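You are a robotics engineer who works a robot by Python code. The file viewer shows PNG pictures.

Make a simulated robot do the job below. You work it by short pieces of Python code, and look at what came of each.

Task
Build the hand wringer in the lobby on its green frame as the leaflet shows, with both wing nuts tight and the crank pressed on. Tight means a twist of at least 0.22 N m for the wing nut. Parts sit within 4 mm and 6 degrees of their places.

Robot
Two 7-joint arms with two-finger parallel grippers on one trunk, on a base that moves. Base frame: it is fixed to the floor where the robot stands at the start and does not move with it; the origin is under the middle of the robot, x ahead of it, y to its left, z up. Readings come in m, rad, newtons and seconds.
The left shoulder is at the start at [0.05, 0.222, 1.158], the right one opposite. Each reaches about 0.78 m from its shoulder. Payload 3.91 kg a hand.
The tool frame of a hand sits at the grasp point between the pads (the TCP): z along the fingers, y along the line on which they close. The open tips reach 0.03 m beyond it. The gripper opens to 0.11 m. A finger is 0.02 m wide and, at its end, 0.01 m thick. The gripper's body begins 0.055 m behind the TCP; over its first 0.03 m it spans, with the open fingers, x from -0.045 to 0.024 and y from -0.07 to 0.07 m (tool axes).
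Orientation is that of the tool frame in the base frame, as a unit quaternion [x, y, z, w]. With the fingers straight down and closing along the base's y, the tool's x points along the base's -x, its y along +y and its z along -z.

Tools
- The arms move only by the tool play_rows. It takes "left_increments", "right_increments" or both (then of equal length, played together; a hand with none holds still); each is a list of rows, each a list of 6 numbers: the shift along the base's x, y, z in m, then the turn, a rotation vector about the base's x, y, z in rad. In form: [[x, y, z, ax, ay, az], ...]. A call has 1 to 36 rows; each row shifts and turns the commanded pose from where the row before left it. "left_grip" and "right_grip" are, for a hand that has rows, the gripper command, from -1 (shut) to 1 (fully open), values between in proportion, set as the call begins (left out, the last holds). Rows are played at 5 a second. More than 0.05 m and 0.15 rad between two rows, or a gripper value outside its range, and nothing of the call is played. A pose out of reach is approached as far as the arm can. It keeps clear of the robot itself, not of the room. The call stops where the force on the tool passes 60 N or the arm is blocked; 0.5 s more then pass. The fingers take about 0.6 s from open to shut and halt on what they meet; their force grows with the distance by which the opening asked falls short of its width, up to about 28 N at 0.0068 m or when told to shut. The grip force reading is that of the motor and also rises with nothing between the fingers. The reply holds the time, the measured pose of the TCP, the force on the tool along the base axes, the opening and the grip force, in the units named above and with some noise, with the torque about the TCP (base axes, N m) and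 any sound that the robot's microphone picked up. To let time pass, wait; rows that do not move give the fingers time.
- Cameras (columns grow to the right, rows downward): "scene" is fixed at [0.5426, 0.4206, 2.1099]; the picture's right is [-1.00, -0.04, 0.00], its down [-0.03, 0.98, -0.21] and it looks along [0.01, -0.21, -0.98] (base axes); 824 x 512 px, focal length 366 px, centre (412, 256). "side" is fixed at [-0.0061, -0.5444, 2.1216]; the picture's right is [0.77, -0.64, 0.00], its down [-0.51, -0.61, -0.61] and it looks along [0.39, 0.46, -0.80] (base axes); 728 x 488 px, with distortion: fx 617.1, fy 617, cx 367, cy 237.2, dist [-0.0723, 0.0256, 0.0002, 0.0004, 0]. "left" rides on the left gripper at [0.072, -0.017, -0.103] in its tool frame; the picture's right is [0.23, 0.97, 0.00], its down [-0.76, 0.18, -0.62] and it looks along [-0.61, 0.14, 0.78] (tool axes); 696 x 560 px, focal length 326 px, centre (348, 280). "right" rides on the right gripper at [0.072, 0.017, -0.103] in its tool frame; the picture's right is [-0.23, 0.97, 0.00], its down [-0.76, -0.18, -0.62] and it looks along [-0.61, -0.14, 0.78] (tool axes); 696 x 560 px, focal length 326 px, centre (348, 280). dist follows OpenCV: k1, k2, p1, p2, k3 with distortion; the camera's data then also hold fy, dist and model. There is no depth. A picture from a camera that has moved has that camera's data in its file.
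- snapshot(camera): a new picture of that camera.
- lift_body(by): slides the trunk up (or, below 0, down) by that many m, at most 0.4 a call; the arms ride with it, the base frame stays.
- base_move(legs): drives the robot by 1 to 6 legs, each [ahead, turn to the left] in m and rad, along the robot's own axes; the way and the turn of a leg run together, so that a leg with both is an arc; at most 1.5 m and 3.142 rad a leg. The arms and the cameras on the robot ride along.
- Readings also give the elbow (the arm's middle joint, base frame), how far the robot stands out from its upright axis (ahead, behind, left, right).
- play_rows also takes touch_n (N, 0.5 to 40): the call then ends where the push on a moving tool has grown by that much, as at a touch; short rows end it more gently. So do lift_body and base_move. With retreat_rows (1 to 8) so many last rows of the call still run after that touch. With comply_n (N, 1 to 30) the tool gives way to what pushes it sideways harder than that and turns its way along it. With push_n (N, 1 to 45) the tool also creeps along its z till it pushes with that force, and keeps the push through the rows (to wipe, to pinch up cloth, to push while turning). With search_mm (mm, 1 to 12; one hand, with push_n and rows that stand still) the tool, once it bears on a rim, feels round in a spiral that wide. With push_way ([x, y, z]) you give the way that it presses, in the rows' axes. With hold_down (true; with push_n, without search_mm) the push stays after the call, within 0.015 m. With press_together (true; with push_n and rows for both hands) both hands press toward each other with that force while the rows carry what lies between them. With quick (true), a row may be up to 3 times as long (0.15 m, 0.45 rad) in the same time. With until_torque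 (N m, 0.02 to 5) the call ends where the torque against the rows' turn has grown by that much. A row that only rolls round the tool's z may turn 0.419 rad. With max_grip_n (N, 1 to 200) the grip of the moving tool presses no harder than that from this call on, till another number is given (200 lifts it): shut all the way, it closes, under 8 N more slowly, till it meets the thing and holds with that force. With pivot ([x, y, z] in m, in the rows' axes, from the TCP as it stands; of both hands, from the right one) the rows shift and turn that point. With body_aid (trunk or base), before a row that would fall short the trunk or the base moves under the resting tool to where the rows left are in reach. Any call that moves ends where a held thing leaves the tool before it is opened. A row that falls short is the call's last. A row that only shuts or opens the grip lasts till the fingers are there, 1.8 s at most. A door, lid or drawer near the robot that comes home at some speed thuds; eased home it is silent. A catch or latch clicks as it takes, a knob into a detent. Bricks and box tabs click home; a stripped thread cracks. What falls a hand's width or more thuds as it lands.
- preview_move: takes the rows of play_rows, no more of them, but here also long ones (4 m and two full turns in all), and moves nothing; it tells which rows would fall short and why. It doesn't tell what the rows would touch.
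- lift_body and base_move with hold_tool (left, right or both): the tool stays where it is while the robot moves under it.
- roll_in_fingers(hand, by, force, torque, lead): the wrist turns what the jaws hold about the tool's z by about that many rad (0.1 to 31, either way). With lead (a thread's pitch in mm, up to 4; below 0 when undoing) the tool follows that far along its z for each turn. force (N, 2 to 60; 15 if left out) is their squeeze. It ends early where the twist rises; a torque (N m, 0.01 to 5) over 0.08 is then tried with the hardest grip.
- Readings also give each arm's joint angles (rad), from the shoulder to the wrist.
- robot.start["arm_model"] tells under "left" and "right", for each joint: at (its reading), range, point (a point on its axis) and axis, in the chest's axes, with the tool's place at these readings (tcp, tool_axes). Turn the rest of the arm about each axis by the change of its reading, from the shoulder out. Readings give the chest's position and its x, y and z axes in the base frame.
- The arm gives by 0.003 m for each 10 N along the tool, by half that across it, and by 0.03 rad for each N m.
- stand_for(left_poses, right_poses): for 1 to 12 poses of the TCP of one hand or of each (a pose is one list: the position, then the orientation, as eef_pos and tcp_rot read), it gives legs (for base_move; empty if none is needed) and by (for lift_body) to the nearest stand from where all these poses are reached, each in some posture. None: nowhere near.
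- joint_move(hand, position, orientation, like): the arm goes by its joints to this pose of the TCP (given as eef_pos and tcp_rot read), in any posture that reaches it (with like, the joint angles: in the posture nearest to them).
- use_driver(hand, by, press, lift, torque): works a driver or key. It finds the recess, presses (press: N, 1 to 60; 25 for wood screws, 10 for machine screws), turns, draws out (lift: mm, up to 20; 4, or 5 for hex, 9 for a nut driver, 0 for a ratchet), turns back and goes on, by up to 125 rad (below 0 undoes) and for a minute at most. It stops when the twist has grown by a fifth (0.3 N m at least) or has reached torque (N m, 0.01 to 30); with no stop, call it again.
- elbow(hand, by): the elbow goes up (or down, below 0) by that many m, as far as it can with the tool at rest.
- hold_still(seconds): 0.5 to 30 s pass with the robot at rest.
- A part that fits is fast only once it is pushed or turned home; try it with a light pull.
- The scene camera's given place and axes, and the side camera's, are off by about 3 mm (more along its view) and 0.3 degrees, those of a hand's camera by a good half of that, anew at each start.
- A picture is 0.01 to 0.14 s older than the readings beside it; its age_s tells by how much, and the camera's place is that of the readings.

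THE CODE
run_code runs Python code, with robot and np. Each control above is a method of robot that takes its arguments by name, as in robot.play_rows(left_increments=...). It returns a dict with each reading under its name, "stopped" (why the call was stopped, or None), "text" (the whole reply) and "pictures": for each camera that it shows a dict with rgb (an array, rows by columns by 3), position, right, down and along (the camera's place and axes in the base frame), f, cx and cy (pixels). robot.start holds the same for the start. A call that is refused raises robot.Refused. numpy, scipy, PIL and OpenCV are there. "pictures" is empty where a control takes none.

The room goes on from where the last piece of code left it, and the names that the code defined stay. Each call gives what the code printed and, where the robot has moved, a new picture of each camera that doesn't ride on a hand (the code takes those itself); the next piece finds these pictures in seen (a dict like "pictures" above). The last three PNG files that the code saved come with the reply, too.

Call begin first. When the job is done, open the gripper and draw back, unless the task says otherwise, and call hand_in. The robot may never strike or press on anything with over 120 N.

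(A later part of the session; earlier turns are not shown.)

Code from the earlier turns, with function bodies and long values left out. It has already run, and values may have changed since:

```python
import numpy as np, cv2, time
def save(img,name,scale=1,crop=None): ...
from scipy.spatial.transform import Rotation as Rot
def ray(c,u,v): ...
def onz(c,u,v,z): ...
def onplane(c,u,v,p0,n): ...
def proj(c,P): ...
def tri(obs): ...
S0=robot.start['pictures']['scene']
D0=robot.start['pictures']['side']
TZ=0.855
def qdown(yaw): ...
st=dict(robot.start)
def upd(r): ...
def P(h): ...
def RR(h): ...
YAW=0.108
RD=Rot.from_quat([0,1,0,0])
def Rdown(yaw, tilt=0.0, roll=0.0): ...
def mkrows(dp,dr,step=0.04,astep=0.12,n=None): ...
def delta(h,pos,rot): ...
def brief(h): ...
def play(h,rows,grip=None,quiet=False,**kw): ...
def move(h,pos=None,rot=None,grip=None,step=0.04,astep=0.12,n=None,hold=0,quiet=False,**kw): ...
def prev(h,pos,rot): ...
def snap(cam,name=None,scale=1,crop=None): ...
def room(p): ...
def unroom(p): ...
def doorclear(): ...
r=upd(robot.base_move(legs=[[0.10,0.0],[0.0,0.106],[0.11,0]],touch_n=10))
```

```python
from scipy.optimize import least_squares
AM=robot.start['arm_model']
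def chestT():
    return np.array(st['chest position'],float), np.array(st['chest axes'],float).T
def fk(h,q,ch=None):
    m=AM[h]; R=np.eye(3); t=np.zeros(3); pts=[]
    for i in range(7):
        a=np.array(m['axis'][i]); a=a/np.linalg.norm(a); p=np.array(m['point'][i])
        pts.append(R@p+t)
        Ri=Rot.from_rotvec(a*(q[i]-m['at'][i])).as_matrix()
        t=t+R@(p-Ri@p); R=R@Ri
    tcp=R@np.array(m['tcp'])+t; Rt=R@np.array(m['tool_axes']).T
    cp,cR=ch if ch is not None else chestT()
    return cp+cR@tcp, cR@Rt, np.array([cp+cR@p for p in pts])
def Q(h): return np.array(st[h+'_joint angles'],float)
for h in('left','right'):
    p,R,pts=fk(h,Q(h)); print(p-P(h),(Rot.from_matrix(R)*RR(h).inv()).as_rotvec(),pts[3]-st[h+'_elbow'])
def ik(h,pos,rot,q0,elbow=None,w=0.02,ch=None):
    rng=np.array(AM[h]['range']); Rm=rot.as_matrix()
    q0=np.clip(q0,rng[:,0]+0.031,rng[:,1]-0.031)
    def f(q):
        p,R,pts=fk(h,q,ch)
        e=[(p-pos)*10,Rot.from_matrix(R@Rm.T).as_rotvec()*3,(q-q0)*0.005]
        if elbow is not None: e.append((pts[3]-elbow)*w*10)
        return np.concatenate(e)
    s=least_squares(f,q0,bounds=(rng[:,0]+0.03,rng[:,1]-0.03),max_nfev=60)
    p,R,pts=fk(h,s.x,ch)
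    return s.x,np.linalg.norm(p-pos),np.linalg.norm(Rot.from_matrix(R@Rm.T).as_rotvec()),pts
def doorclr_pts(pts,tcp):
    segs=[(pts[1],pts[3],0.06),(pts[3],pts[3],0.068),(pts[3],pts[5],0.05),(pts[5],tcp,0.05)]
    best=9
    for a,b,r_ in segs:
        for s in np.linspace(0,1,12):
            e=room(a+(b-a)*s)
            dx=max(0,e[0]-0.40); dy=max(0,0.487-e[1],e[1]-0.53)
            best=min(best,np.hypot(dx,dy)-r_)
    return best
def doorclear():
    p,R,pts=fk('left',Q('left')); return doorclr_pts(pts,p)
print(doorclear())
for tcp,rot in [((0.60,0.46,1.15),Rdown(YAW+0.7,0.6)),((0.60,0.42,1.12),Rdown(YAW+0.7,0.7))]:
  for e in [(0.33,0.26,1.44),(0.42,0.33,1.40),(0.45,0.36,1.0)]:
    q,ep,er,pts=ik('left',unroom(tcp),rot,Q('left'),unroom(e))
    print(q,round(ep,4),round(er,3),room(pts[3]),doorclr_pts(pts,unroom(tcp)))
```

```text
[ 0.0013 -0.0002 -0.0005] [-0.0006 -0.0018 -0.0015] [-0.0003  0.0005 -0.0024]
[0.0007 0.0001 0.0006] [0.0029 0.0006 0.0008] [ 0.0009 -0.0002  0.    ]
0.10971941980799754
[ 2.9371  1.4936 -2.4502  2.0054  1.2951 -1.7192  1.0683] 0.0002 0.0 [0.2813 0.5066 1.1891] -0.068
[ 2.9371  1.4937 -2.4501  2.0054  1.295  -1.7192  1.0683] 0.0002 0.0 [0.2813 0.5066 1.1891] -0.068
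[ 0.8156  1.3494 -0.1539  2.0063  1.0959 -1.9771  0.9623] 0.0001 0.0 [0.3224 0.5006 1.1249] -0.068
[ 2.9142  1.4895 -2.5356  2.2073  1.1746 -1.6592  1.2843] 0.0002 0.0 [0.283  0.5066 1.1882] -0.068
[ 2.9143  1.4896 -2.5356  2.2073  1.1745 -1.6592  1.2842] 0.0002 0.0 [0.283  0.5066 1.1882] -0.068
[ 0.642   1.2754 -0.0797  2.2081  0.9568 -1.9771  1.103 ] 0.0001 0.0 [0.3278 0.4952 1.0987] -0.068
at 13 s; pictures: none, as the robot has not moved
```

```python
rs=np.random.RandomState(0)
def scan(h,pos,rot,n=30,ch=None):
    rng=np.array(AM[h]['range']); out=[]
    for i in range(n):
        q0=rs.uniform(rng[:,0],rng[:,1])
        q,ep,er,pts=ik(h,np.array(pos),rot,q0,ch=ch)
        if ep<0.002 and er<0.02:
            out.append((doorclr_pts(pts,np.array(pos)) if h=='left' else 0,q,room(pts[3])))
    out.sort(key=lambda a:-a[0]); return out
t0=time.time()
for tcp,rot in [((0.60,0.46,1.15),Rdown(YAW+0.7,0.6)),((0.64,0.40,1.17),Rdown(YAW+1.0,0.5)),((0.49,0.47,0.87),Rdown(YAW+np.pi/2)),((0.49,0.47,0.87),Rdown(YAW-np.pi/2)),((0.49,0.585,0.87),Rdown(YAW+np.pi/2,0.5))]:
    o=scan('left',unroom(tcp),rot,20); print(tcp,len(o),time.time()-t0)
    for a in o[:4]: print('  ',round(a[0],3),a[1],a[2])
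```

```text
(0.6, 0.46, 1.15) 15 4.015726327896118
   0.102 [ 1.443  -0.2133  0.8946  2.0067  1.9521  1.8652  2.2919] [0.553  0.1635 1.1323]
   0.102 [ 2.8599 -0.1117  2.3672  2.0065  0.5964  0.4547  2.7179] [0.3559 0.1917 1.439 ]
   0.102 [ 2.467  -0.3714  1.9557  2.0065  1.2708  0.8454  2.2515] [0.4429 0.1203 1.3745]
   0.102 [ 1.3523 -0.1339  0.7991  2.0067 -1.0961 -1.9771 -0.7958] [0.5524 0.1857 1.1066]
(0.64, 0.4, 1.17) 14 7.382734537124634
   0.199 [ 1.464  -0.3714  0.793   1.8107  1.6967  1.8448  2.8139] [0.5421 0.1165 1.1412]
   0.199 [ 1.464  -0.3714  0.793   1.8107  1.6967  1.8448  2.8139] [0.5421 0.1165 1.1412]
   0.041 [-0.143   2.5356  0.1185  1.8105  1.9872 -1.1765  1.4099] [0.3141 0.3785 1.398 ]
   0.041 [-0.143   2.5356  0.1185  1.8105  1.9872 -1.1765  1.4099] [0.3141 0.3785 1.398 ]
(0.49, 0.47, 0.87) 14 12.457254409790039
   0.042 [1.8144 0.0273 2.1063 1.9568 1.5294 0.9827 2.8064] [0.5502 0.2366 1.2191]
   0.042 [ 1.648  -0.057   1.9717  1.9568  1.6511  1.1748  2.8105] [0.5574 0.2127 1.1726]
   0.041 [ 0.8166 -0.1009  1.2706  1.9569 -0.8945 -1.9771 -0.0239] [0.4808 0.2002 0.9576]
   0.041 [ 1.477  -0.1152  1.8298  1.9569 -1.3788 -1.3585 -0.3053] [0.5556 0.1963 1.1244]
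(0.49, 0.47, 0.87) 17 17.161437034606934
   0.042 [ 0.8167 -0.101   1.2702  1.9569  2.247   1.9771 -0.0235] [0.4808 0.2001 0.9576]
   0.042 [ 0.8167 -0.101   1.2702  1.9569  2.247   1.9771 -0.0235] [0.4808 0.2001 0.9576]
   0.042 [ 1.6915 -0.0375  2.0074  1.9566  1.621   1.1259 -0.3345] [0.5565 0.2182 1.1849]
   0.042 [ 1.5425 -0.0959  1.8846  1.9568 -1.4207 -1.2897  2.824 ] [0.5573 0.2017 1.1428]
(0.49, 0.585, 0.87) 18 21.697114944458008
   0.04 [2.1398 0.4388 2.4152 1.8498 2.8323 0.0562 1.2028] [0.4896 0.3497 1.2869]
   0.04 [2.1398 0.4388 2.4152 1.8499 2.8323 0.0562 1.2027] [0.4896 0.3497 1.2869]
   0.04 [ 2.0452  0.3465  2.3517  1.8501 -1.1611 -0.1552 -0.9886] [0.5105 0.3257 1.2705]
   0.04 [ 2.0127  0.3167  2.3287  1.8501 -1.2215 -0.1963 -0.8949] [0.5168 0.3177 1.264 ]
at 13 s; pictures: none, as the robot has not moved
```

```python
S=seen['scene']; D=seen['side']
for n,(u,v) in dict(rt_back1=(447,57),rt_back2=(647,47),rt_front1=(443,138),rt_front2=(665,123),J_br=(448,106),J_bl=(341,131)).items():
    print(n,room(onz(S0,u,v,TZ)))
for n,(u,v) in dict(w1=(640,175),w2=(824,163),w3=(590,200)).items():
    print(n,room(onz(S,u,v,0)))
print('J top', room(tri([(S0,316,46),(D0,688,292)])[0]))
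print('J bl', room(tri([(S0,341,131),(D0,580,320)])[0]))
print('J br', room(tri([(S0,448,106),(D0,506,476)])[0]))
print('J tr', room(onz(S0,442,17,1.12)))
save(S['rgb'],'a.png',2.5,(420,0,824,260))
```

```text
rt_back1 [ 0.3671 -0.7132  0.855 ]
rt_back2 [-0.4379 -0.7016  0.855 ]
rt_front1 [ 0.4151 -0.3602  0.855 ]
rt_front2 [-0.4356 -0.3617  0.855 ]
J_br [ 0.3836 -0.4942  0.855 ]
J_bl [ 0.7987 -0.4173  0.855 ]
w1 [-0.8972 -0.5103  0.    ]
w2 [-2.0616 -0.5068  0.    ]
w3 [-0.5588 -0.3701  0.    ]
J top [ 0.8224 -0.5556  1.1204]
J bl [ 0.795  -0.4075  0.8688]
J br [ 0.3858 -0.4919  0.8603]
J tr [ 0.4153 -0.6374  1.12  ]
at 13 s; pictures: a.png
```

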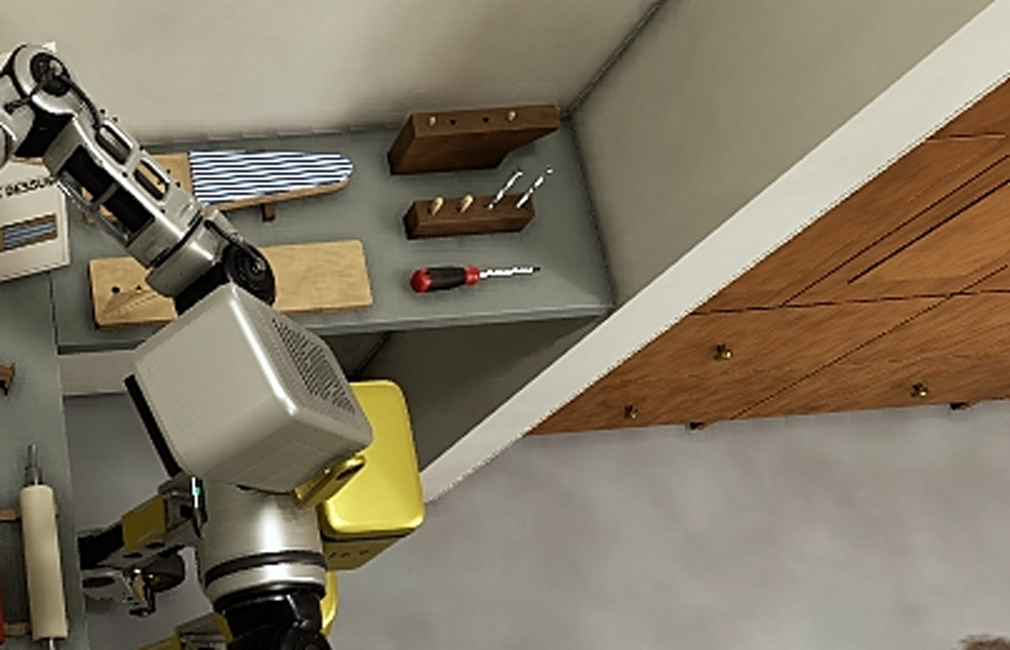

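```python
def boxd(p,lo,hi):
    return np.linalg.norm(np.maximum(0,np.maximum(np.array(lo)-p,p-np.array(hi))),axis=-1)
def rectd(p,o,a,b):
    o=np.array(o);a=np.array(a)-o;b=np.array(b)-o
    s=np.clip((p-o)@a/(a@a),0,1); t=np.clip((p-o)@b/(b@b),0,1)
    return np.linalg.norm(p-o-s[:,None]*a-t[:,None]*b,axis=1)
RZ=Rot.from_euler('z',-YAW).as_matrix()
def armpts(h,q,w=0.11):
    p,R,pts=fk(h,q); L=[]
    for a,b,r_ in [(pts[1],pts[3],0.055),(pts[3],pts[5],0.048),(pts[5],p-R[:,2]*0.10,0.05)]:
        for s in np.linspace(0.15,1,8): L.append(np.r_[a+(b-a)*s,r_])
    L.append(np.r_[pts[3],0.068])
    sg=-1 if h=='left' else 1
    L.append(np.r_[p+R@[0.075,sg*0.017,-0.11],0.028])
    for x in(-0.03,0.009):
        for y in(-0.055,0,0.055): L.append(np.r_[p+R@[x,y,-0.07],0.018])
    for y in(-1,1):
        for z in(-0.04,-0.01,0.02): L.append(np.r_[p+R@[0,y*(w/2+0.006),z],0.012])
    L=np.array(L); return L[:,:3]@RZ.T,L[:,3]
def clear(h,q,w=0.11,other=True):
    p,r_=armpts(h,q,w)
    d=dict(door=boxd(p,[-1,0.487,0],[0.40,0.53,2.1])-r_,knob=np.linalg.norm(p-[0.349,0.445,0.98],axis=1)-0.035-r_,wall=0.831-p[:,0]-r_,rwall=p[:,1]+0.70-r_,lwall=0.78-p[:,1]-r_,
        table=boxd(p,[0.41,-0.7,0.82],[0.84,0.8,0.855])-r_,
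        leaf=rectd(p,(0.609,0.315,0.86),(0.756,0.337,1.12),(0.553,0.724,0.86))-r_,
        leafJ=rectd(p,(0.795,-0.4075,0.86),(0.8224,-0.5556,1.12),(0.3858,-0.4919,0.86))-r_,
        frame=boxd(p,[0.67,-0.15,0.85],[0.735,0.13,1.03])-r_)
    if other:
        o='right' if h=='left' else 'left'; po,ro=armpts(o,Q(o))
        d['other']=(np.linalg.norm(p[:,None]-po[None],axis=2)-r_[:,None]-ro[None]).min(1)
    return {k:round(float(v.min()),3) for k,v in d.items()}
def worst(d):
    k=min(d,key=d.get); return k,d[k]
def pathclear(h,qs,n=12,w=0.11):
    out=[]
    for a,b in zip(qs[:-1],qs[1:]):
        out.append(min((worst(clear(h,a+(b-a)*s,w)) for s in np.linspace(0,1,n)),key=lambda x:x[1]))
    return out
def cam2tcp(h,cam,rot):
    return np.array(cam)-rot.apply([0.072,-0.017 if h=='left' else 0.017,-0.103])
print(clear('left',Q('left')))
rot=Rdown(YAW+0.25,0.75); tcp=cam2tcp('left',unroom((0.50,0.47,1.17)),rot)
o=scan('left',tcp,rot,24)
for a in o: print(round(a[0],3),a[1],a[2],worst(clear('left',a[1])))
```

```text
{'door': 0.11, 'knob': 0.2, 'wall': 0.132, 'rwall': 0.733, 'lwall': 0.372, 'table': 0.285, 'leaf': 0.188, 'leafJ': 0.544, 'frame': 0.114, 'other': 0.131}
0.039 [ 2.4845 -0.034   1.9301  1.8745  1.5408  1.0192  1.5119] [0.4471 0.2197 1.3891] ('door', 0.041)
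0.039 [1.5073 0.0319 1.0877 1.8749 2.3134 1.9771 1.8522] [0.5564 0.2384 1.1478] ('door', 0.041)
0.039 [1.513  0.029  1.0924 1.8749 2.3069 1.9723 1.8474] [0.5565 0.2376 1.1494] ('door', 0.041)
0.039 [ 1.5073  0.0322  1.0881  1.8746 -0.828  -1.9771 -1.2897] [0.5564 0.2385 1.1478] ('door', 0.041)
-0.014 [ 0.1452  2.5356 -0.6135  1.8748 -0.5187  0.3688  2.9671] [0.241  0.3897 1.3953] ('door', -0.011)
-0.014 [ 0.1452  2.5356 -0.6135  1.8748 -0.5186  0.3688  2.967 ] [0.241  0.3897 1.3953] ('door', -0.011)
-0.015 [ 0.145   2.5356 -0.6137  1.8744  2.6244 -0.369  -0.1761] [0.2411 0.3897 1.3953] ('door', -0.011)
-0.015 [ 0.1466  2.534  -0.6128  1.8748 -0.5247  0.3698  2.972 ] [0.2407 0.3901 1.395 ] ('door', -0.011)
-0.015 [ 0.1466  2.534  -0.6128  1.8748 -0.5247  0.3698  2.972 ] [0.2407 0.3901 1.395 ] ('door', -0.011)
-0.062 [ 0.3876  1.0988  0.5234  1.8744  1.0043 -1.8246  0.1912] [0.3229 0.4805 1.0468] ('door', -0.062)
-0.064 [ 0.3643  1.1167  0.5284  1.8744  1.0222 -1.8064  0.2029] [0.3185 0.4828 1.05  ] ('door', -0.064)
-0.067 [ 0.332   1.1402  0.5367  1.8744  1.0453 -1.7823  0.2176] [0.3128 0.4856 1.0543] ('door', -0.067)
-0.068 [-1.1219  1.4177  1.6145  1.8744  1.3702 -1.3593  0.377 ] [0.2356 0.5079 1.147 ] ('door', -0.068)
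-0.068 [ 1.4226  1.7556 -1.0177  1.8742  1.4404 -1.2539  0.3952] [0.223  0.5064 1.1734] ('door', -0.068)
-0.068 [-0.8211  1.4133  1.353   1.875  -1.8033  1.4061 -2.7747] [0.242  0.5078 1.1355] ('door', -0.068)
-0.068 [ 1.7009  1.733  -1.2513  1.8742  1.4045 -1.3077  0.3868] [0.2291 0.5075 1.1598] ('door', -0.068)
-0.068 [ 0.9534  1.8543 -0.6712  1.8743  1.5405 -1.1055  0.4081] [0.21   0.4999 1.2114] ('door', -0.068)
-0.068 [ 1.3378  1.7663 -0.9492  1.8743  1.4535 -1.2342  0.3978] [0.221  0.5058 1.1784] ('door', -0.068)
-0.068 [-0.5949  1.4016  1.1592  1.8744  1.3118 -1.4446  0.3567] [0.2477 0.5072 1.1263] ('door', -0.068)
at 13 s; pictures: none, as the robot has not moved
```

```python
qT,ep,er,pts=ik('left',tcp,rot,np.array([2.3,-0.03,1.78,1.875,1.6,1.17,1.55]))
print(qT,room(pts[3]))
q0=Q('left')
qM=np.array([1.9,0.0,0.2,1.5,1.8,-0.3,1.3])
qN=np.array([2.1,-0.1,1.5,1.65,1.65,1.0,1.5])
print(pathclear('left',[q0,qM,qN,qT]))
for a,b in [(q0,qM),(qM,qN),(qN,qT)]:
    for s in np.linspace(0,1,5):
        q=a+(b-a)*s; p,R,pts=fk('left',q); print(room(p),room(pts[5]),worst(clear('left',q)))
def jgo(h,q,quiet=False):
    p,R,pts=fk(h,q)
    r=upd(robot.joint_move(hand=h,position=p.tolist(),orientation=Rot.from_matrix(R).as_quat().tolist(),like=[float(x) for x in q]))
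    if not quiet: print(brief(h),'dq',np.round(Q(h)-q,2),'t',st['t'])
    return r
r=jgo('left',q0+(qM-q0)*0.2); print(r['text'])
```

```text
[ 2.3357 -0.0793  1.8022  1.8746  1.6517  1.1793  1.5164] [0.4779 0.207  1.3606]
[('other', 0.016), ('door', -0.028), ('door', 0.041)]
[0.6488 0.1061 1.1734] [0.649  0.1078 1.3634] ('door', 0.11)
[ 0.6178 -0.0368  1.3132] [0.577  0.0831 1.4548] ('other', 0.017)
[ 0.5216 -0.0759  1.5014] [0.5106 0.1125 1.5229] ('other', 0.093)
[0.4296 0.0348 1.6666] [0.4747 0.1836 1.5574] ('door', 0.202)
[0.4214 0.2544 1.7294] [0.4825 0.2719 1.5503] ('door', 0.157)
[0.4214 0.2544 1.7294] [0.4825 0.2719 1.5503] ('door', 0.157)
[0.4174 0.4557 1.6808] [0.4685 0.3569 1.5268] ('door', 0.011)
[0.4598 0.6024 1.5493] [0.4725 0.4265 1.4786] ('door', -0.024)
[0.5359 0.654  1.3774] [0.4937 0.4722 1.4133] ('door', 0.029)
[0.6178 0.6017 1.2168] [0.5278 0.4882 1.3398] ('door', 0.079)
[0.6178 0.6017 1.2168] [0.5278 0.4882 1.3398] ('door', 0.079)
[0.6134 0.5868 1.1945] [0.5149 0.4916 1.3262] ('door', 0.067)
[0.6119 0.5674 1.1745] [0.5043 0.4921 1.3118] ('door', 0.056)
[0.6126 0.5439 1.1573] [0.4959 0.4898 1.2972] ('door', 0.048)
[0.6149 0.5169 1.1437] [0.4894 0.4848 1.2828] ('door', 0.041)
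left: p=[0.6285 0.0549 1.2791] ypr=[ 0.0172 -0.2944 -0.5136] F=[ 0.1  0.6 -0.3] T=[ 0.01 -0.01 -0.01] w=0.1103 gf=0.0 elb=[0.4648 0.3697 1.2937] stop=None dq [ 0.04  0.01 -0.06 -0.    0.04  0.04 -0.01] t 14.0
t: 14.0
left_eef_pos: [0.6285, 0.0549, 1.2791]
left_tcp_rot: [0.029, 0.957, -0.25, 0.144]
left_wrist_force: [0.1, 0.6, -0.3]
left_wrist_torque: [0.01, -0.01, -0.01]
left_gripper_width: 0.1103
left_gripper_force: 0.0
left_joint angles: [2.051, 0.422, -1.255, 1.513, 1.983, -1.487, 1.101]
left_elbow: [0.4648, 0.3697, 1.2937]
right_eef_pos: [0.6462, -0.1008, 1.1544]
right_tcp_rot: [-0.054, 0.999, -0.001, 0.0]
right_wrist_force: [-0.6, 0.7, -0.4]
right_wrist_torque: [-0.02, -0.04, -0.01]
right_gripper_width: 0.1099
right_gripper_force: 0.0
right_joint angles: [2.059, 0.67, -1.6, 1.674, -1.155, 1.798, -2.094]
right_elbow: [0.5175, -0.3483, 1.272]
trunk travel left (down, up): [-0.4, 0.083]
robot x, y, heading: [0.211, 0.007, 0.109]
stands out: [0.469, 0.293, 0.396, 0.453]
chest position: [0.2095, 0.0112, 1.1574]
chest axes: [[0.994, 0.1094, -0.0001], [-0.1094, 0.994, -0.0001], [0.0, 0.0001, 1.0]]
at 14 s; pictures: scene, side
```

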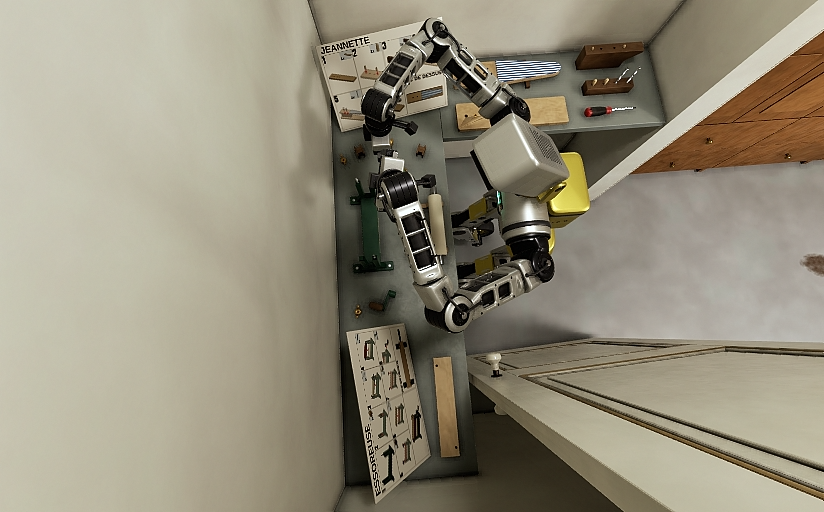

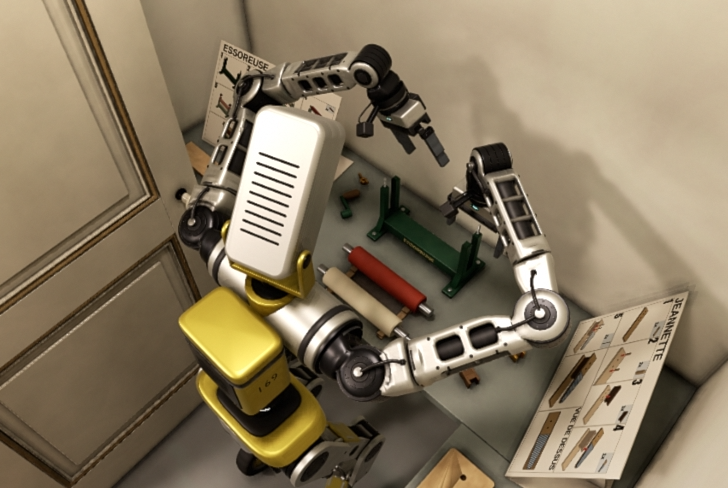

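```python
move('right',unroom([0.62,-0.29,1.16]),Rdown(YAW))
_clear=clear
def clear(h,q,w=0.11,other=True):
    d=_clear(h,q,w,other); p,r_=armpts(h,q,w); c=room(st['chest position'])
    d['head']=round(float((boxd(p[8:],c+[-0.15,-0.11,-0.3],c+[0.15,0.11,0.45])-r_[8:]).min()),3)
    return d
q0=Q('left')
def score(ws):
    qs=[q0]+ws+[qT]; m=9
    for i,(a,b) in enumerate(zip(qs[:-1],qs[1:])):
        for s in np.linspace(0.1,1,6):
            if i==len(qs)-2 and s>0.5: 
                m=min(m,worst(clear('left',a+(b-a)*s))[1]+0.04); continue
            m=min(m,worst(clear('left',a+(b-a)*s))[1])
    return m
ws=[np.array([1.8,-0.05,0.0,1.25,1.8,-0.3,1.3]),np.array([2.0,-0.2,1.5,1.5,1.65,1.1,1.5])]
print(score(ws),pathclear('left',[q0]+ws+[qT]))
for a,b in zip([q0]+ws,ws+[qT]):
    for s in np.linspace(0,1,5):
        q=a+(b-a)*s; p,R,pts=fk('left',q); print(room(p),room(pts[5]),worst(clear('left',q)))
```

```text
right: p=[ 0.65   -0.2205  1.1612] ypr=[ 0.108  -0.002  -0.0001] F=[-0.6  0.  -0.4] T=[0.02 0.01 0.02] w=0.1099 gf=0.1 elb=[ 0.4651 -0.4197  1.249 ] stop=None
   >> right joints allow a turn about the tool's z of: [5.585, -0.698]
0.03 [('head', 0.083), ('leaf', 0.03), ('leaf', 0.03)]
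[ 0.6308 -0.0149  1.2791] [0.5919 0.0828 1.4373] ('door', 0.132)
[ 0.5941 -0.0855  1.4055] [0.5622 0.0833 1.4866] ('head', 0.113)
[ 0.5527 -0.081   1.5445] [0.5483 0.1077 1.5222] ('head', 0.087)
[0.5436 0.0018 1.6594] [0.5573 0.1475 1.5382] ('head', 0.087)
[0.5915 0.1342 1.7104] [0.5903 0.191  1.5291] ('head', 0.141)
[0.5915 0.1342 1.7104] [0.5903 0.191  1.5291] ('head', 0.141)
[0.5752 0.3553 1.7054] [0.5669 0.2843 1.5294] ('head', 0.135)
[0.6009 0.5289 1.5833] [0.5628 0.3668 1.4919] ('door', 0.086)
[0.656  0.5938 1.3942] [0.5777 0.4235 1.4248] ('door', 0.119)
[0.7082 0.5345 1.2081] [0.6061 0.4433 1.3399] ('leaf', 0.03)
[0.7082 0.5345 1.2081] [0.6061 0.4433 1.3399] ('leaf', 0.03)
[0.6778 0.5421 1.1956] [0.572  0.4628 1.332 ] ('leaf', 0.04)
[0.6518 0.5415 1.1793] [0.5406 0.4762 1.3189] ('leaf', 0.054)
[0.6307 0.533  1.1614] [0.5128 0.4835 1.3019] ('door', 0.065)
[0.6145 0.5169 1.1435] [0.489  0.4849 1.2826] ('door', 0.041)
at 15 s; pictures: scene, side
```

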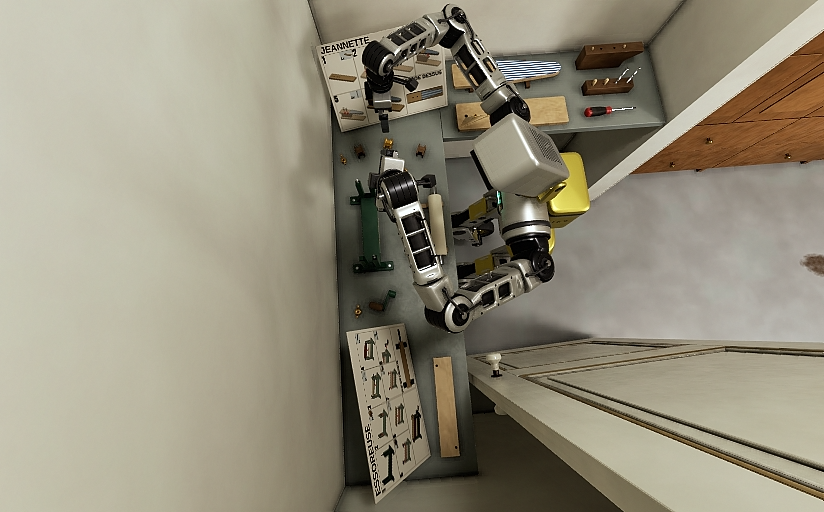

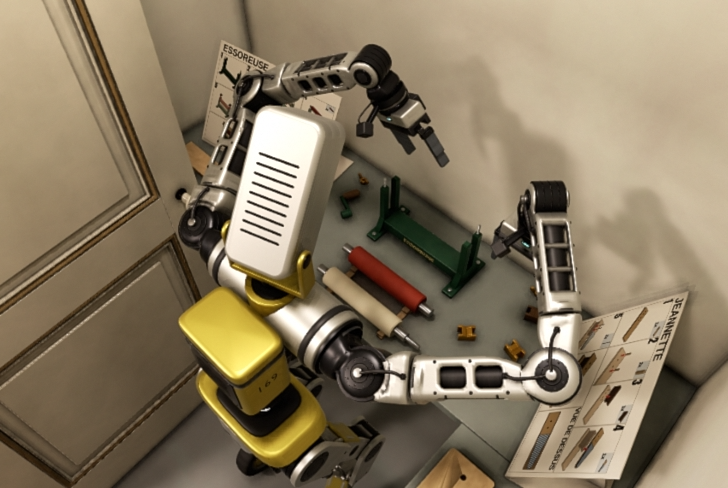

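```python
def jpath(h,qs,dmax=0.35,minclr=0.025,w=0.11,ignore=()):
    qs=[Q(h)]+list(qs); plan=[]
    for a,b in zip(qs[:-1],qs[1:]):
        n=int(np.ceil(np.abs(b-a).max()/dmax)); plan+=[a+(b-a)*(i+1)/n for i in range(n)]
    m=('',9)
    for a,b in zip([qs[0]]+plan[:-1],plan):
        for s in(0.33,0.66,1):
            d={k:v for k,v in clear(h,a+(b-a)*s,w).items() if k not in ignore}
            if worst(d)[1]<m[1]: m=worst(d)
    print('plan',len(plan),'steps, least clearance',m)
    if m[1]<minclr: print('NOT RUN'); return False
    for q in plan:
        r=jgo(h,q,quiet=True); e=np.abs(Q(h)-q).max()
        if r['stopped'] or e>0.25: print('deviation',Q(h)-q,r['stopped']); print(brief(h)); return False
    print(brief(h),Q(h),worst(clear(h,Q(h),w))); return True
ws=[np.array([1.8,-0.05,0.0,1.25,1.8,-0.3,1.3]),np.array([2.1,-0.2,1.45,1.6,1.65,1.15,1.5])]
ok=jpath('left',ws+[qT])
c=snap('left'); LF1=c
save(np.ascontiguousarray(c['rgb'][::-1,::-1]),'l.png',1.6)
```

```text
plan 11 steps, least clearance ('door', 0.041)
left: p=[0.5525 0.5802 1.144 ] ypr=[ 0.3611 -0.7534 -0.0002] F=[-0.3  0.3  0.7] T=[-0.02  0.02  0.04] w=0.1103 gf=0.2 elb=[0.4574 0.257  1.3554] stop=None [ 2.311 -0.086  1.778  1.881  1.676  1.208  1.513] ('door', 0.038)
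at 28 s; pictures: scene, side, l.png
```

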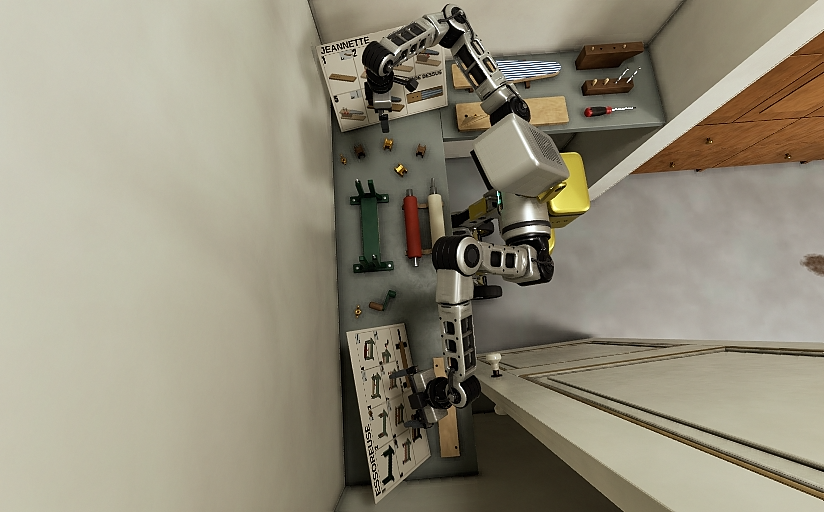

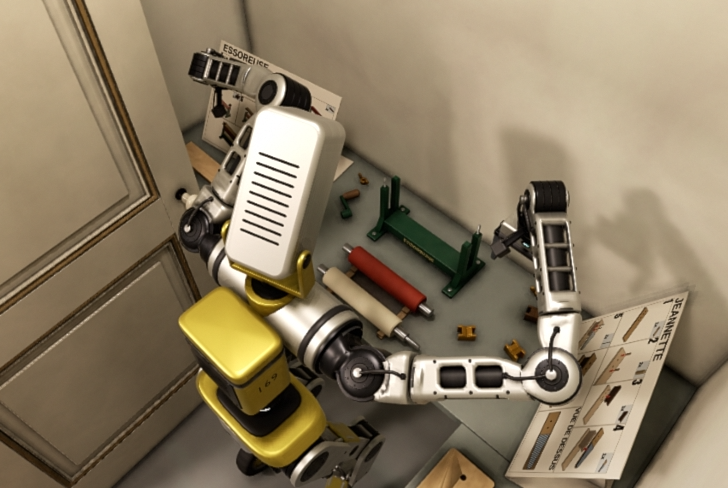

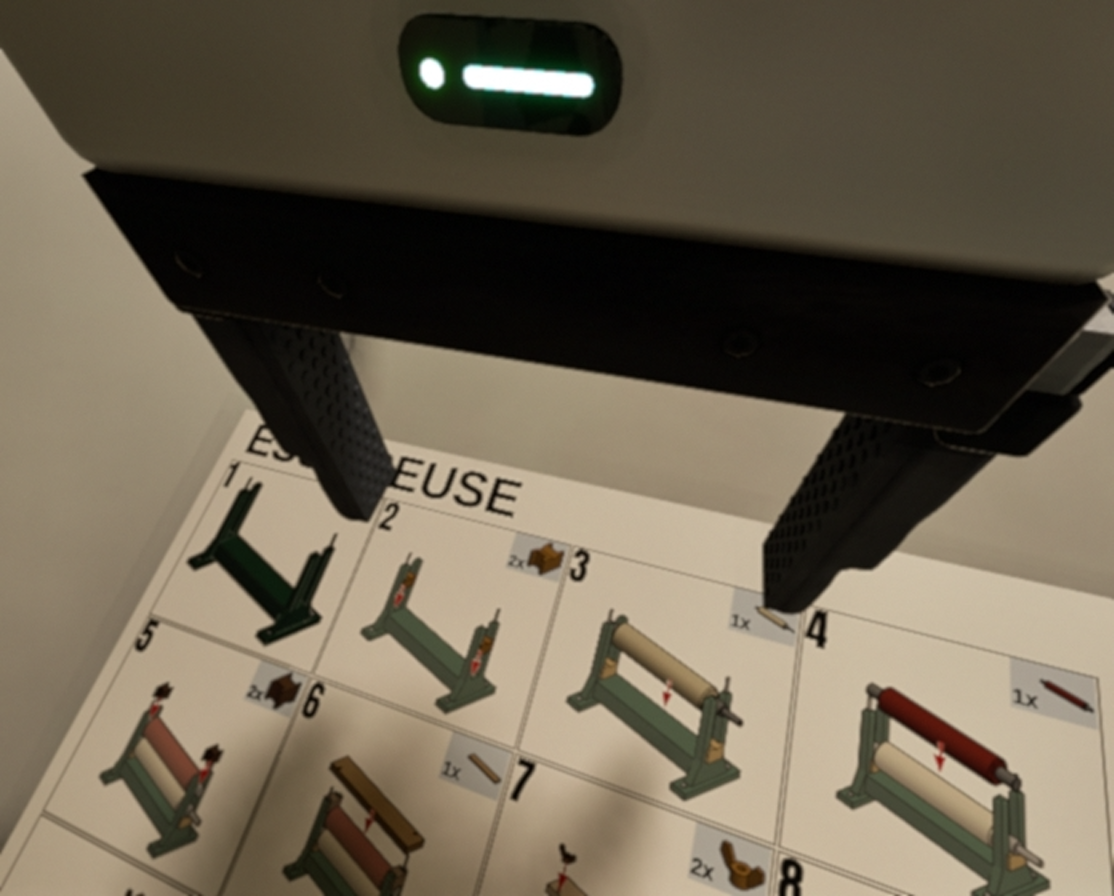

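```python
def jto(h,pos,rot,elbow=None,**kw):
    q,ep,er,pts=ik(h,np.array(pos),rot,Q(h),elbow)
    if ep>0.003 or er>0.02: print('no ik',ep,er); return False
    return jpath(h,[q],**kw)
def rectify(c,o,a,b,W,H):
    o=np.array(o);a=np.array(a)-o;b=np.array(b)-o
    s,t=np.meshgrid((np.arange(W)+.5)/W,(np.arange(H)+.5)/H)
    Pw=o+s.reshape(-1,1)*a+t.reshape(-1,1)*b
    uv=proj(c,Pw).reshape(H,W,2).astype(np.float32)
    return cv2.remap(c['rgb'],uv[...,0]-0.5,uv[...,1]-0.5,cv2.INTER_CUBIC)
TL=np.array([0.6162,0.8169,1.1168]);TR=np.array([0.7156,0.4168,1.1204]);BR=np.array([0.5717,0.3793,0.8619]);BL=TL+BR-TR
def gam(im,g=0.75,k=1.0): return np.clip(255*k*(im/255.)**g,0,255).astype(np.uint8)
save(gam(rectify(LF1,TL,TR,BL,1400,1000)),'a.png')
rot=Rdown(YAW+0.15,0.55); tcp=cam2tcp('left',unroom((0.50,0.48,1.09)),rot)
ok=jto('left',tcp,rot)
LF2=snap('left'); save(gam(rectify(LF2,TL,TR,BL,1400,1000)),'b.png')
```

```text
plan 1 steps, least clearance ('leaf', 0.033)
left: p=[0.5516 0.577  1.0387] ypr=[ 0.257  -0.5514 -0.0018] F=[0.3 0.4 0.3] T=[ 0.   -0.02  0.03] w=0.1103 gf=0.1 elb=[0.4901 0.2844 1.3089] stop=None [2.121 0.003 1.894 1.84  1.679 1.185 1.405] ('leaf', 0.035)
at 29 s; pictures: scene, side, a.png, b.png
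```

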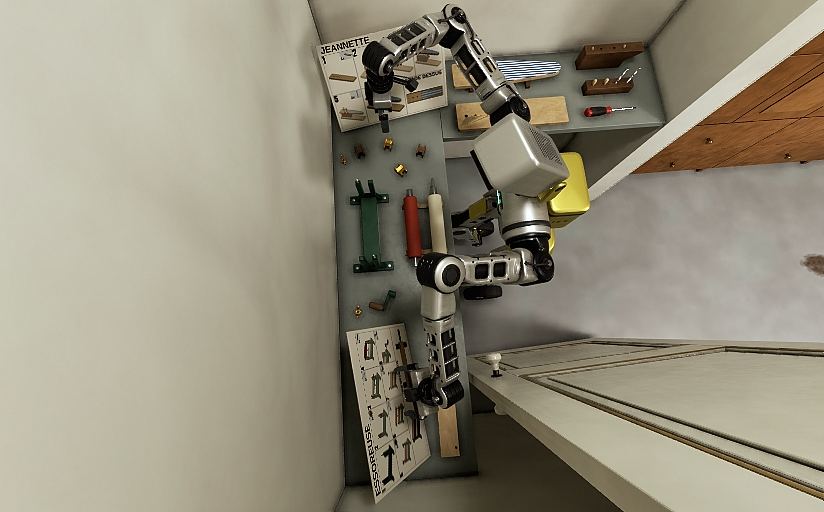

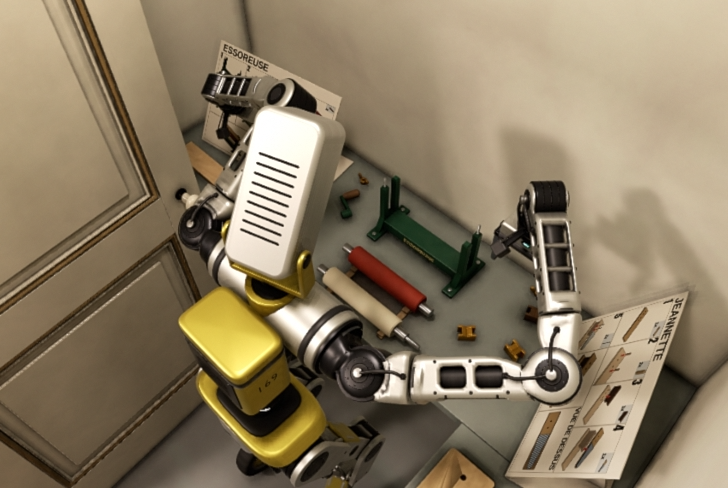

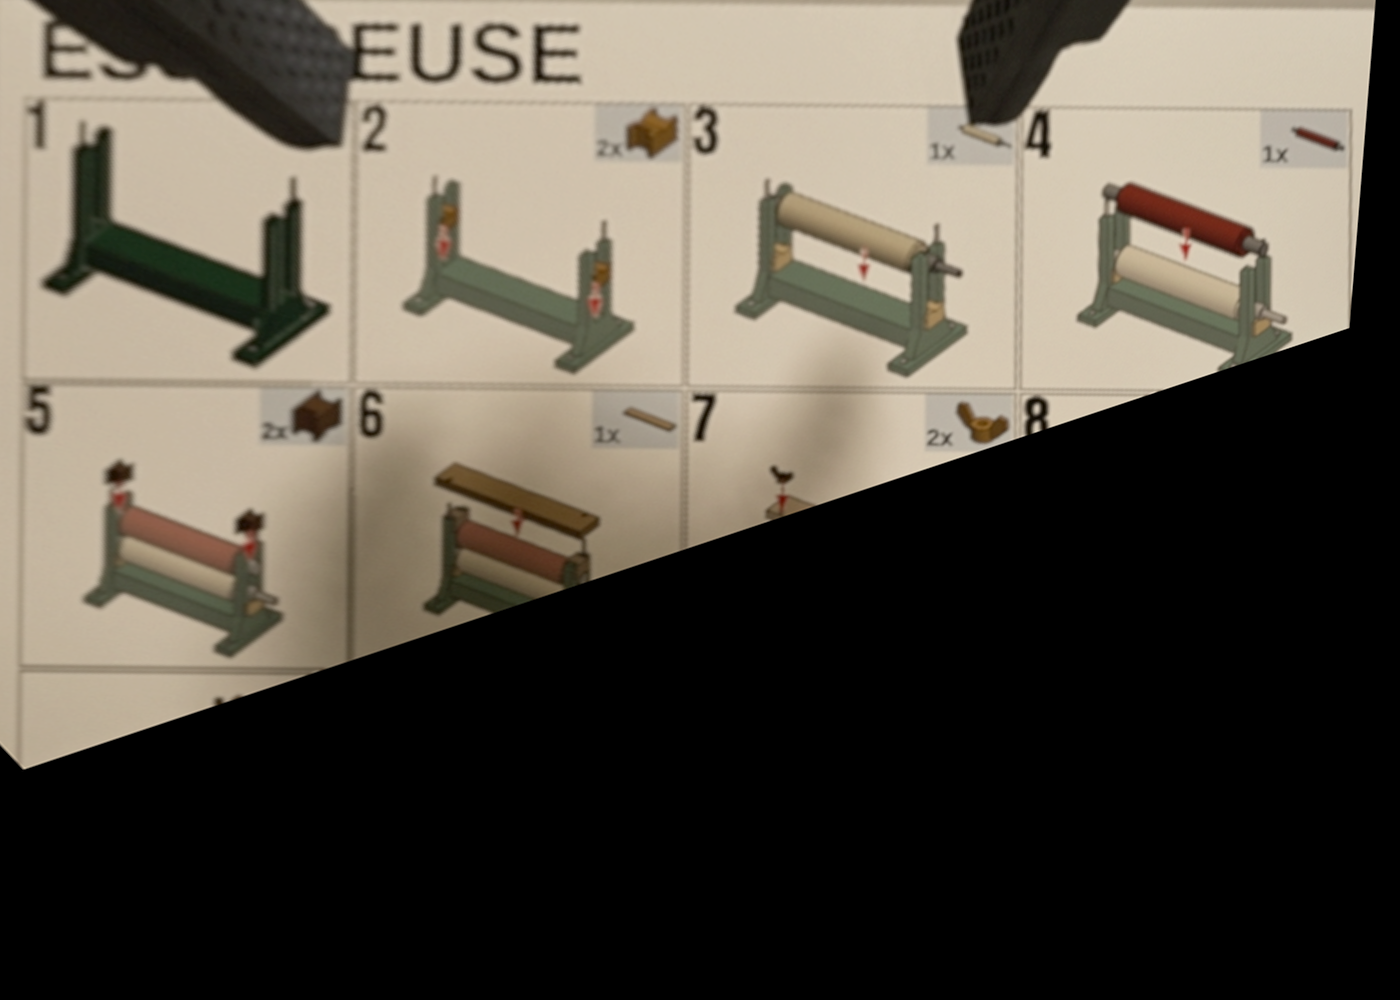

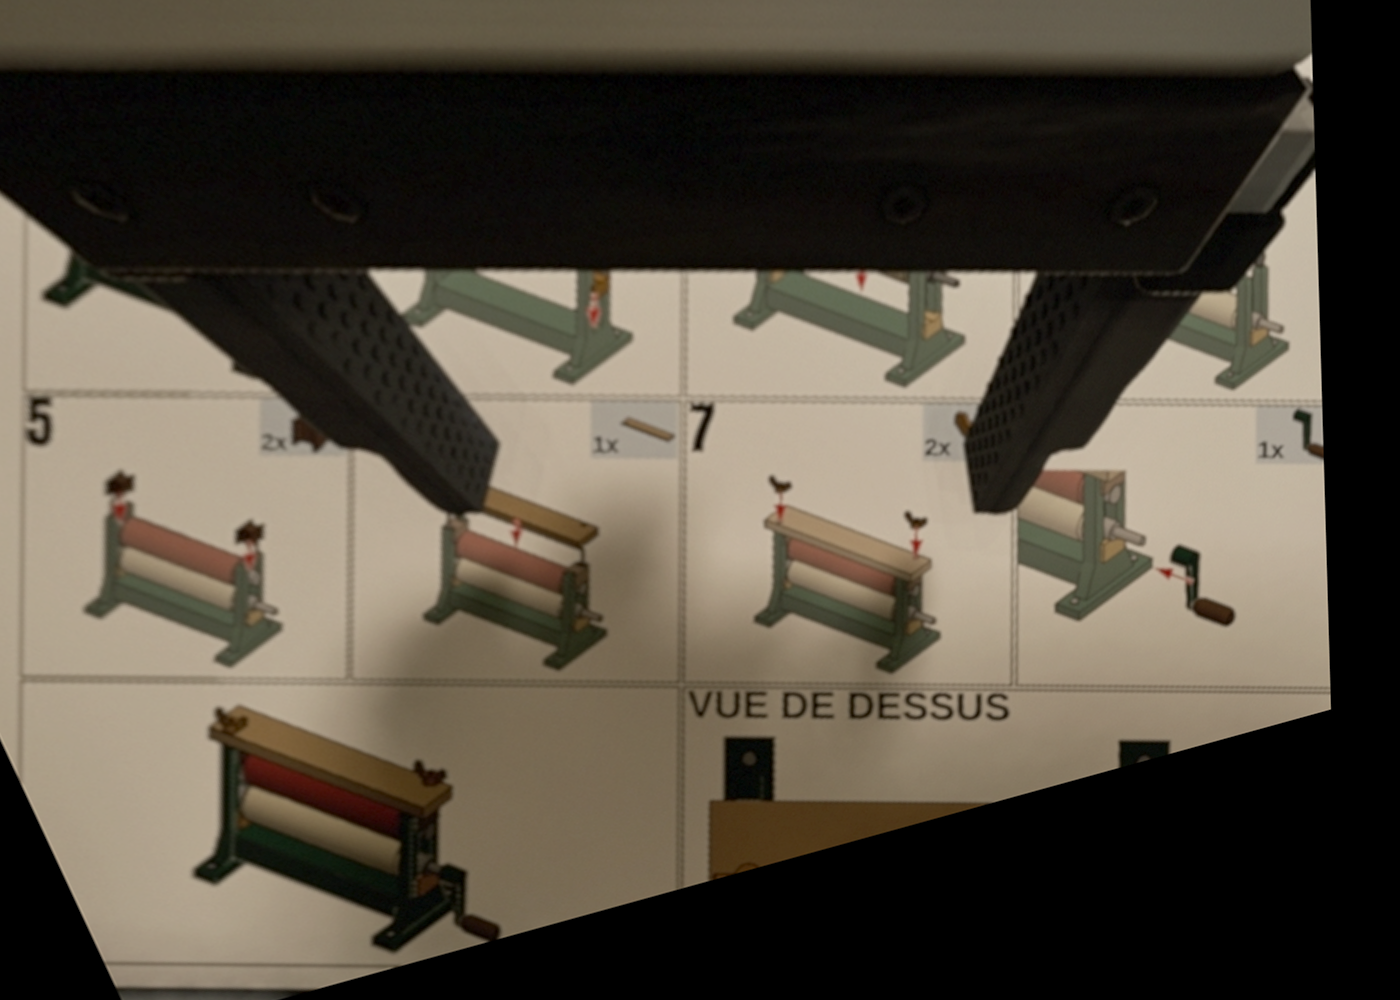

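```python
rot=Rdown(YAW+0.05,0.35); tcp=cam2tcp('left',unroom((0.52,0.385,1.05)),rot)
ok=jto('left',tcp,rot)
LF3=snap('left'); im=gam(rectify(LF3,TL,TR,BL,2000,1430)); save(im,'a.png',1,(900,500,2000,1430))
save(np.ascontiguousarray(LF3['rgb'][::-1,::-1]),'l.png',1.5)
```

```text
plan 1 steps, least clearance ('leaf', 0.005)
NOT RUN
at 29 s; pictures: a.png, l.png
```

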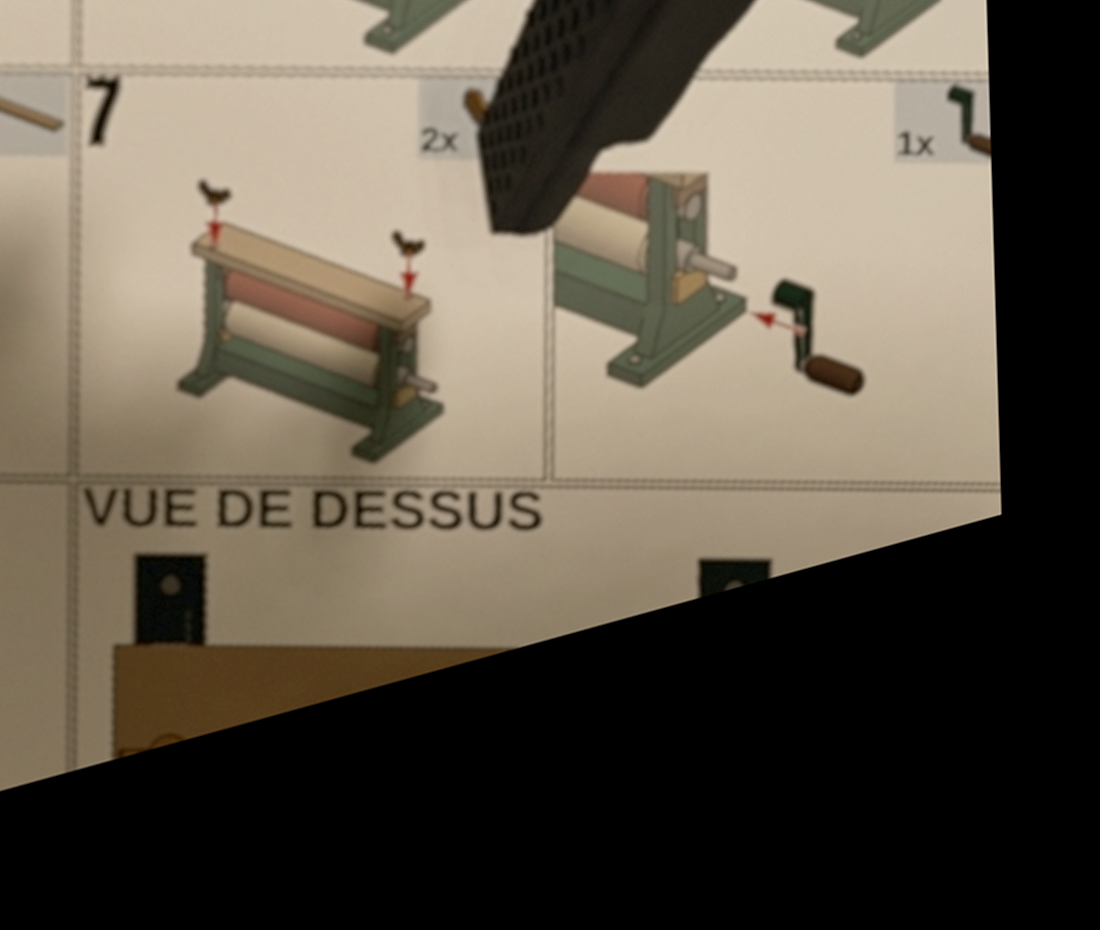

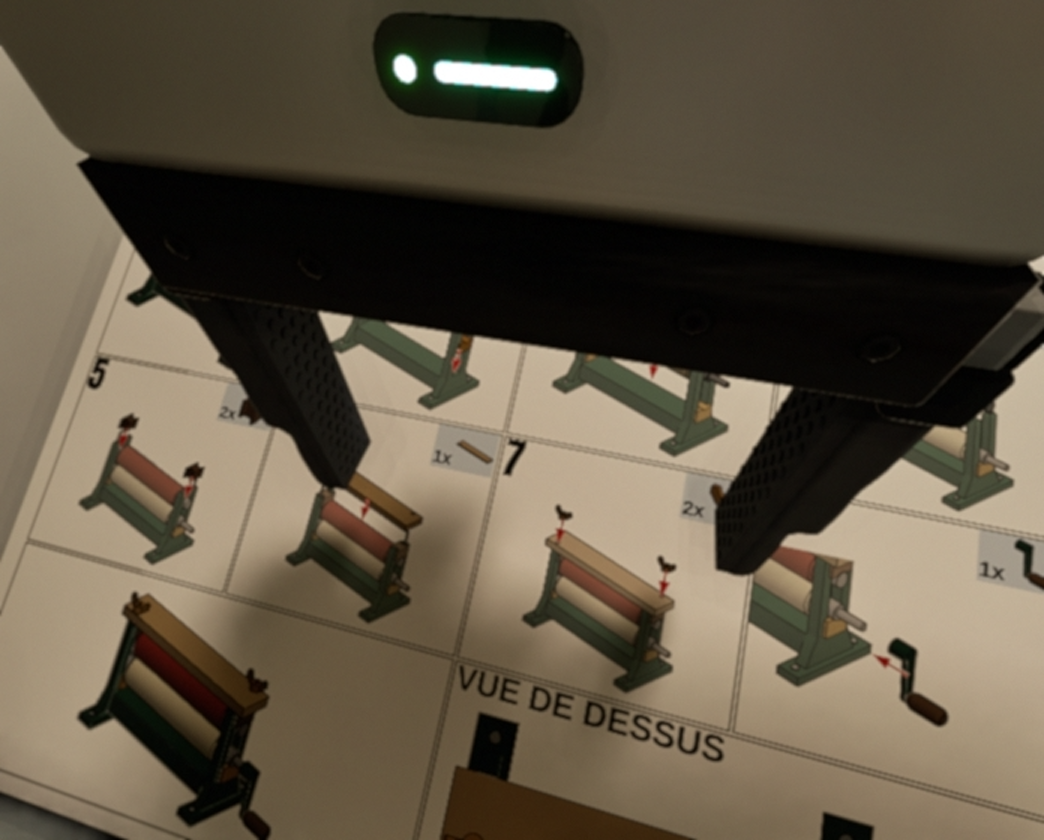

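```python
rot=Rdown(YAW+0.3,0.15); tcp=cam2tcp('left',unroom((0.485,0.40,1.09)),rot)
ok=jto('left',tcp,rot)
LF3=snap('left'); im=gam(rectify(LF3,TL,TR,BL,2000,1430)); save(im,'a.png',1,(900,500,2000,1430))
save(np.ascontiguousarray(LF3['rgb'][::-1,::-1]),'l.png',1.5)
```

```text
plan 2 steps, least clearance ('leaf', 0.037)
left: p=[0.5118 0.5002 0.9991] ypr=[ 0.4053 -0.1484  0.0063] F=[-0.1  0.  -0.4] T=[ 0.   -0.02 -0.02] w=0.1103 gf=0.0 elb=[0.5125 0.2134 1.2687] stop=None [ 1.981 -0.255  1.864  1.979  1.419  1.218  1.772] ('leaf', 0.061)
at 31 s; pictures: scene, side, a.png, l.png
```

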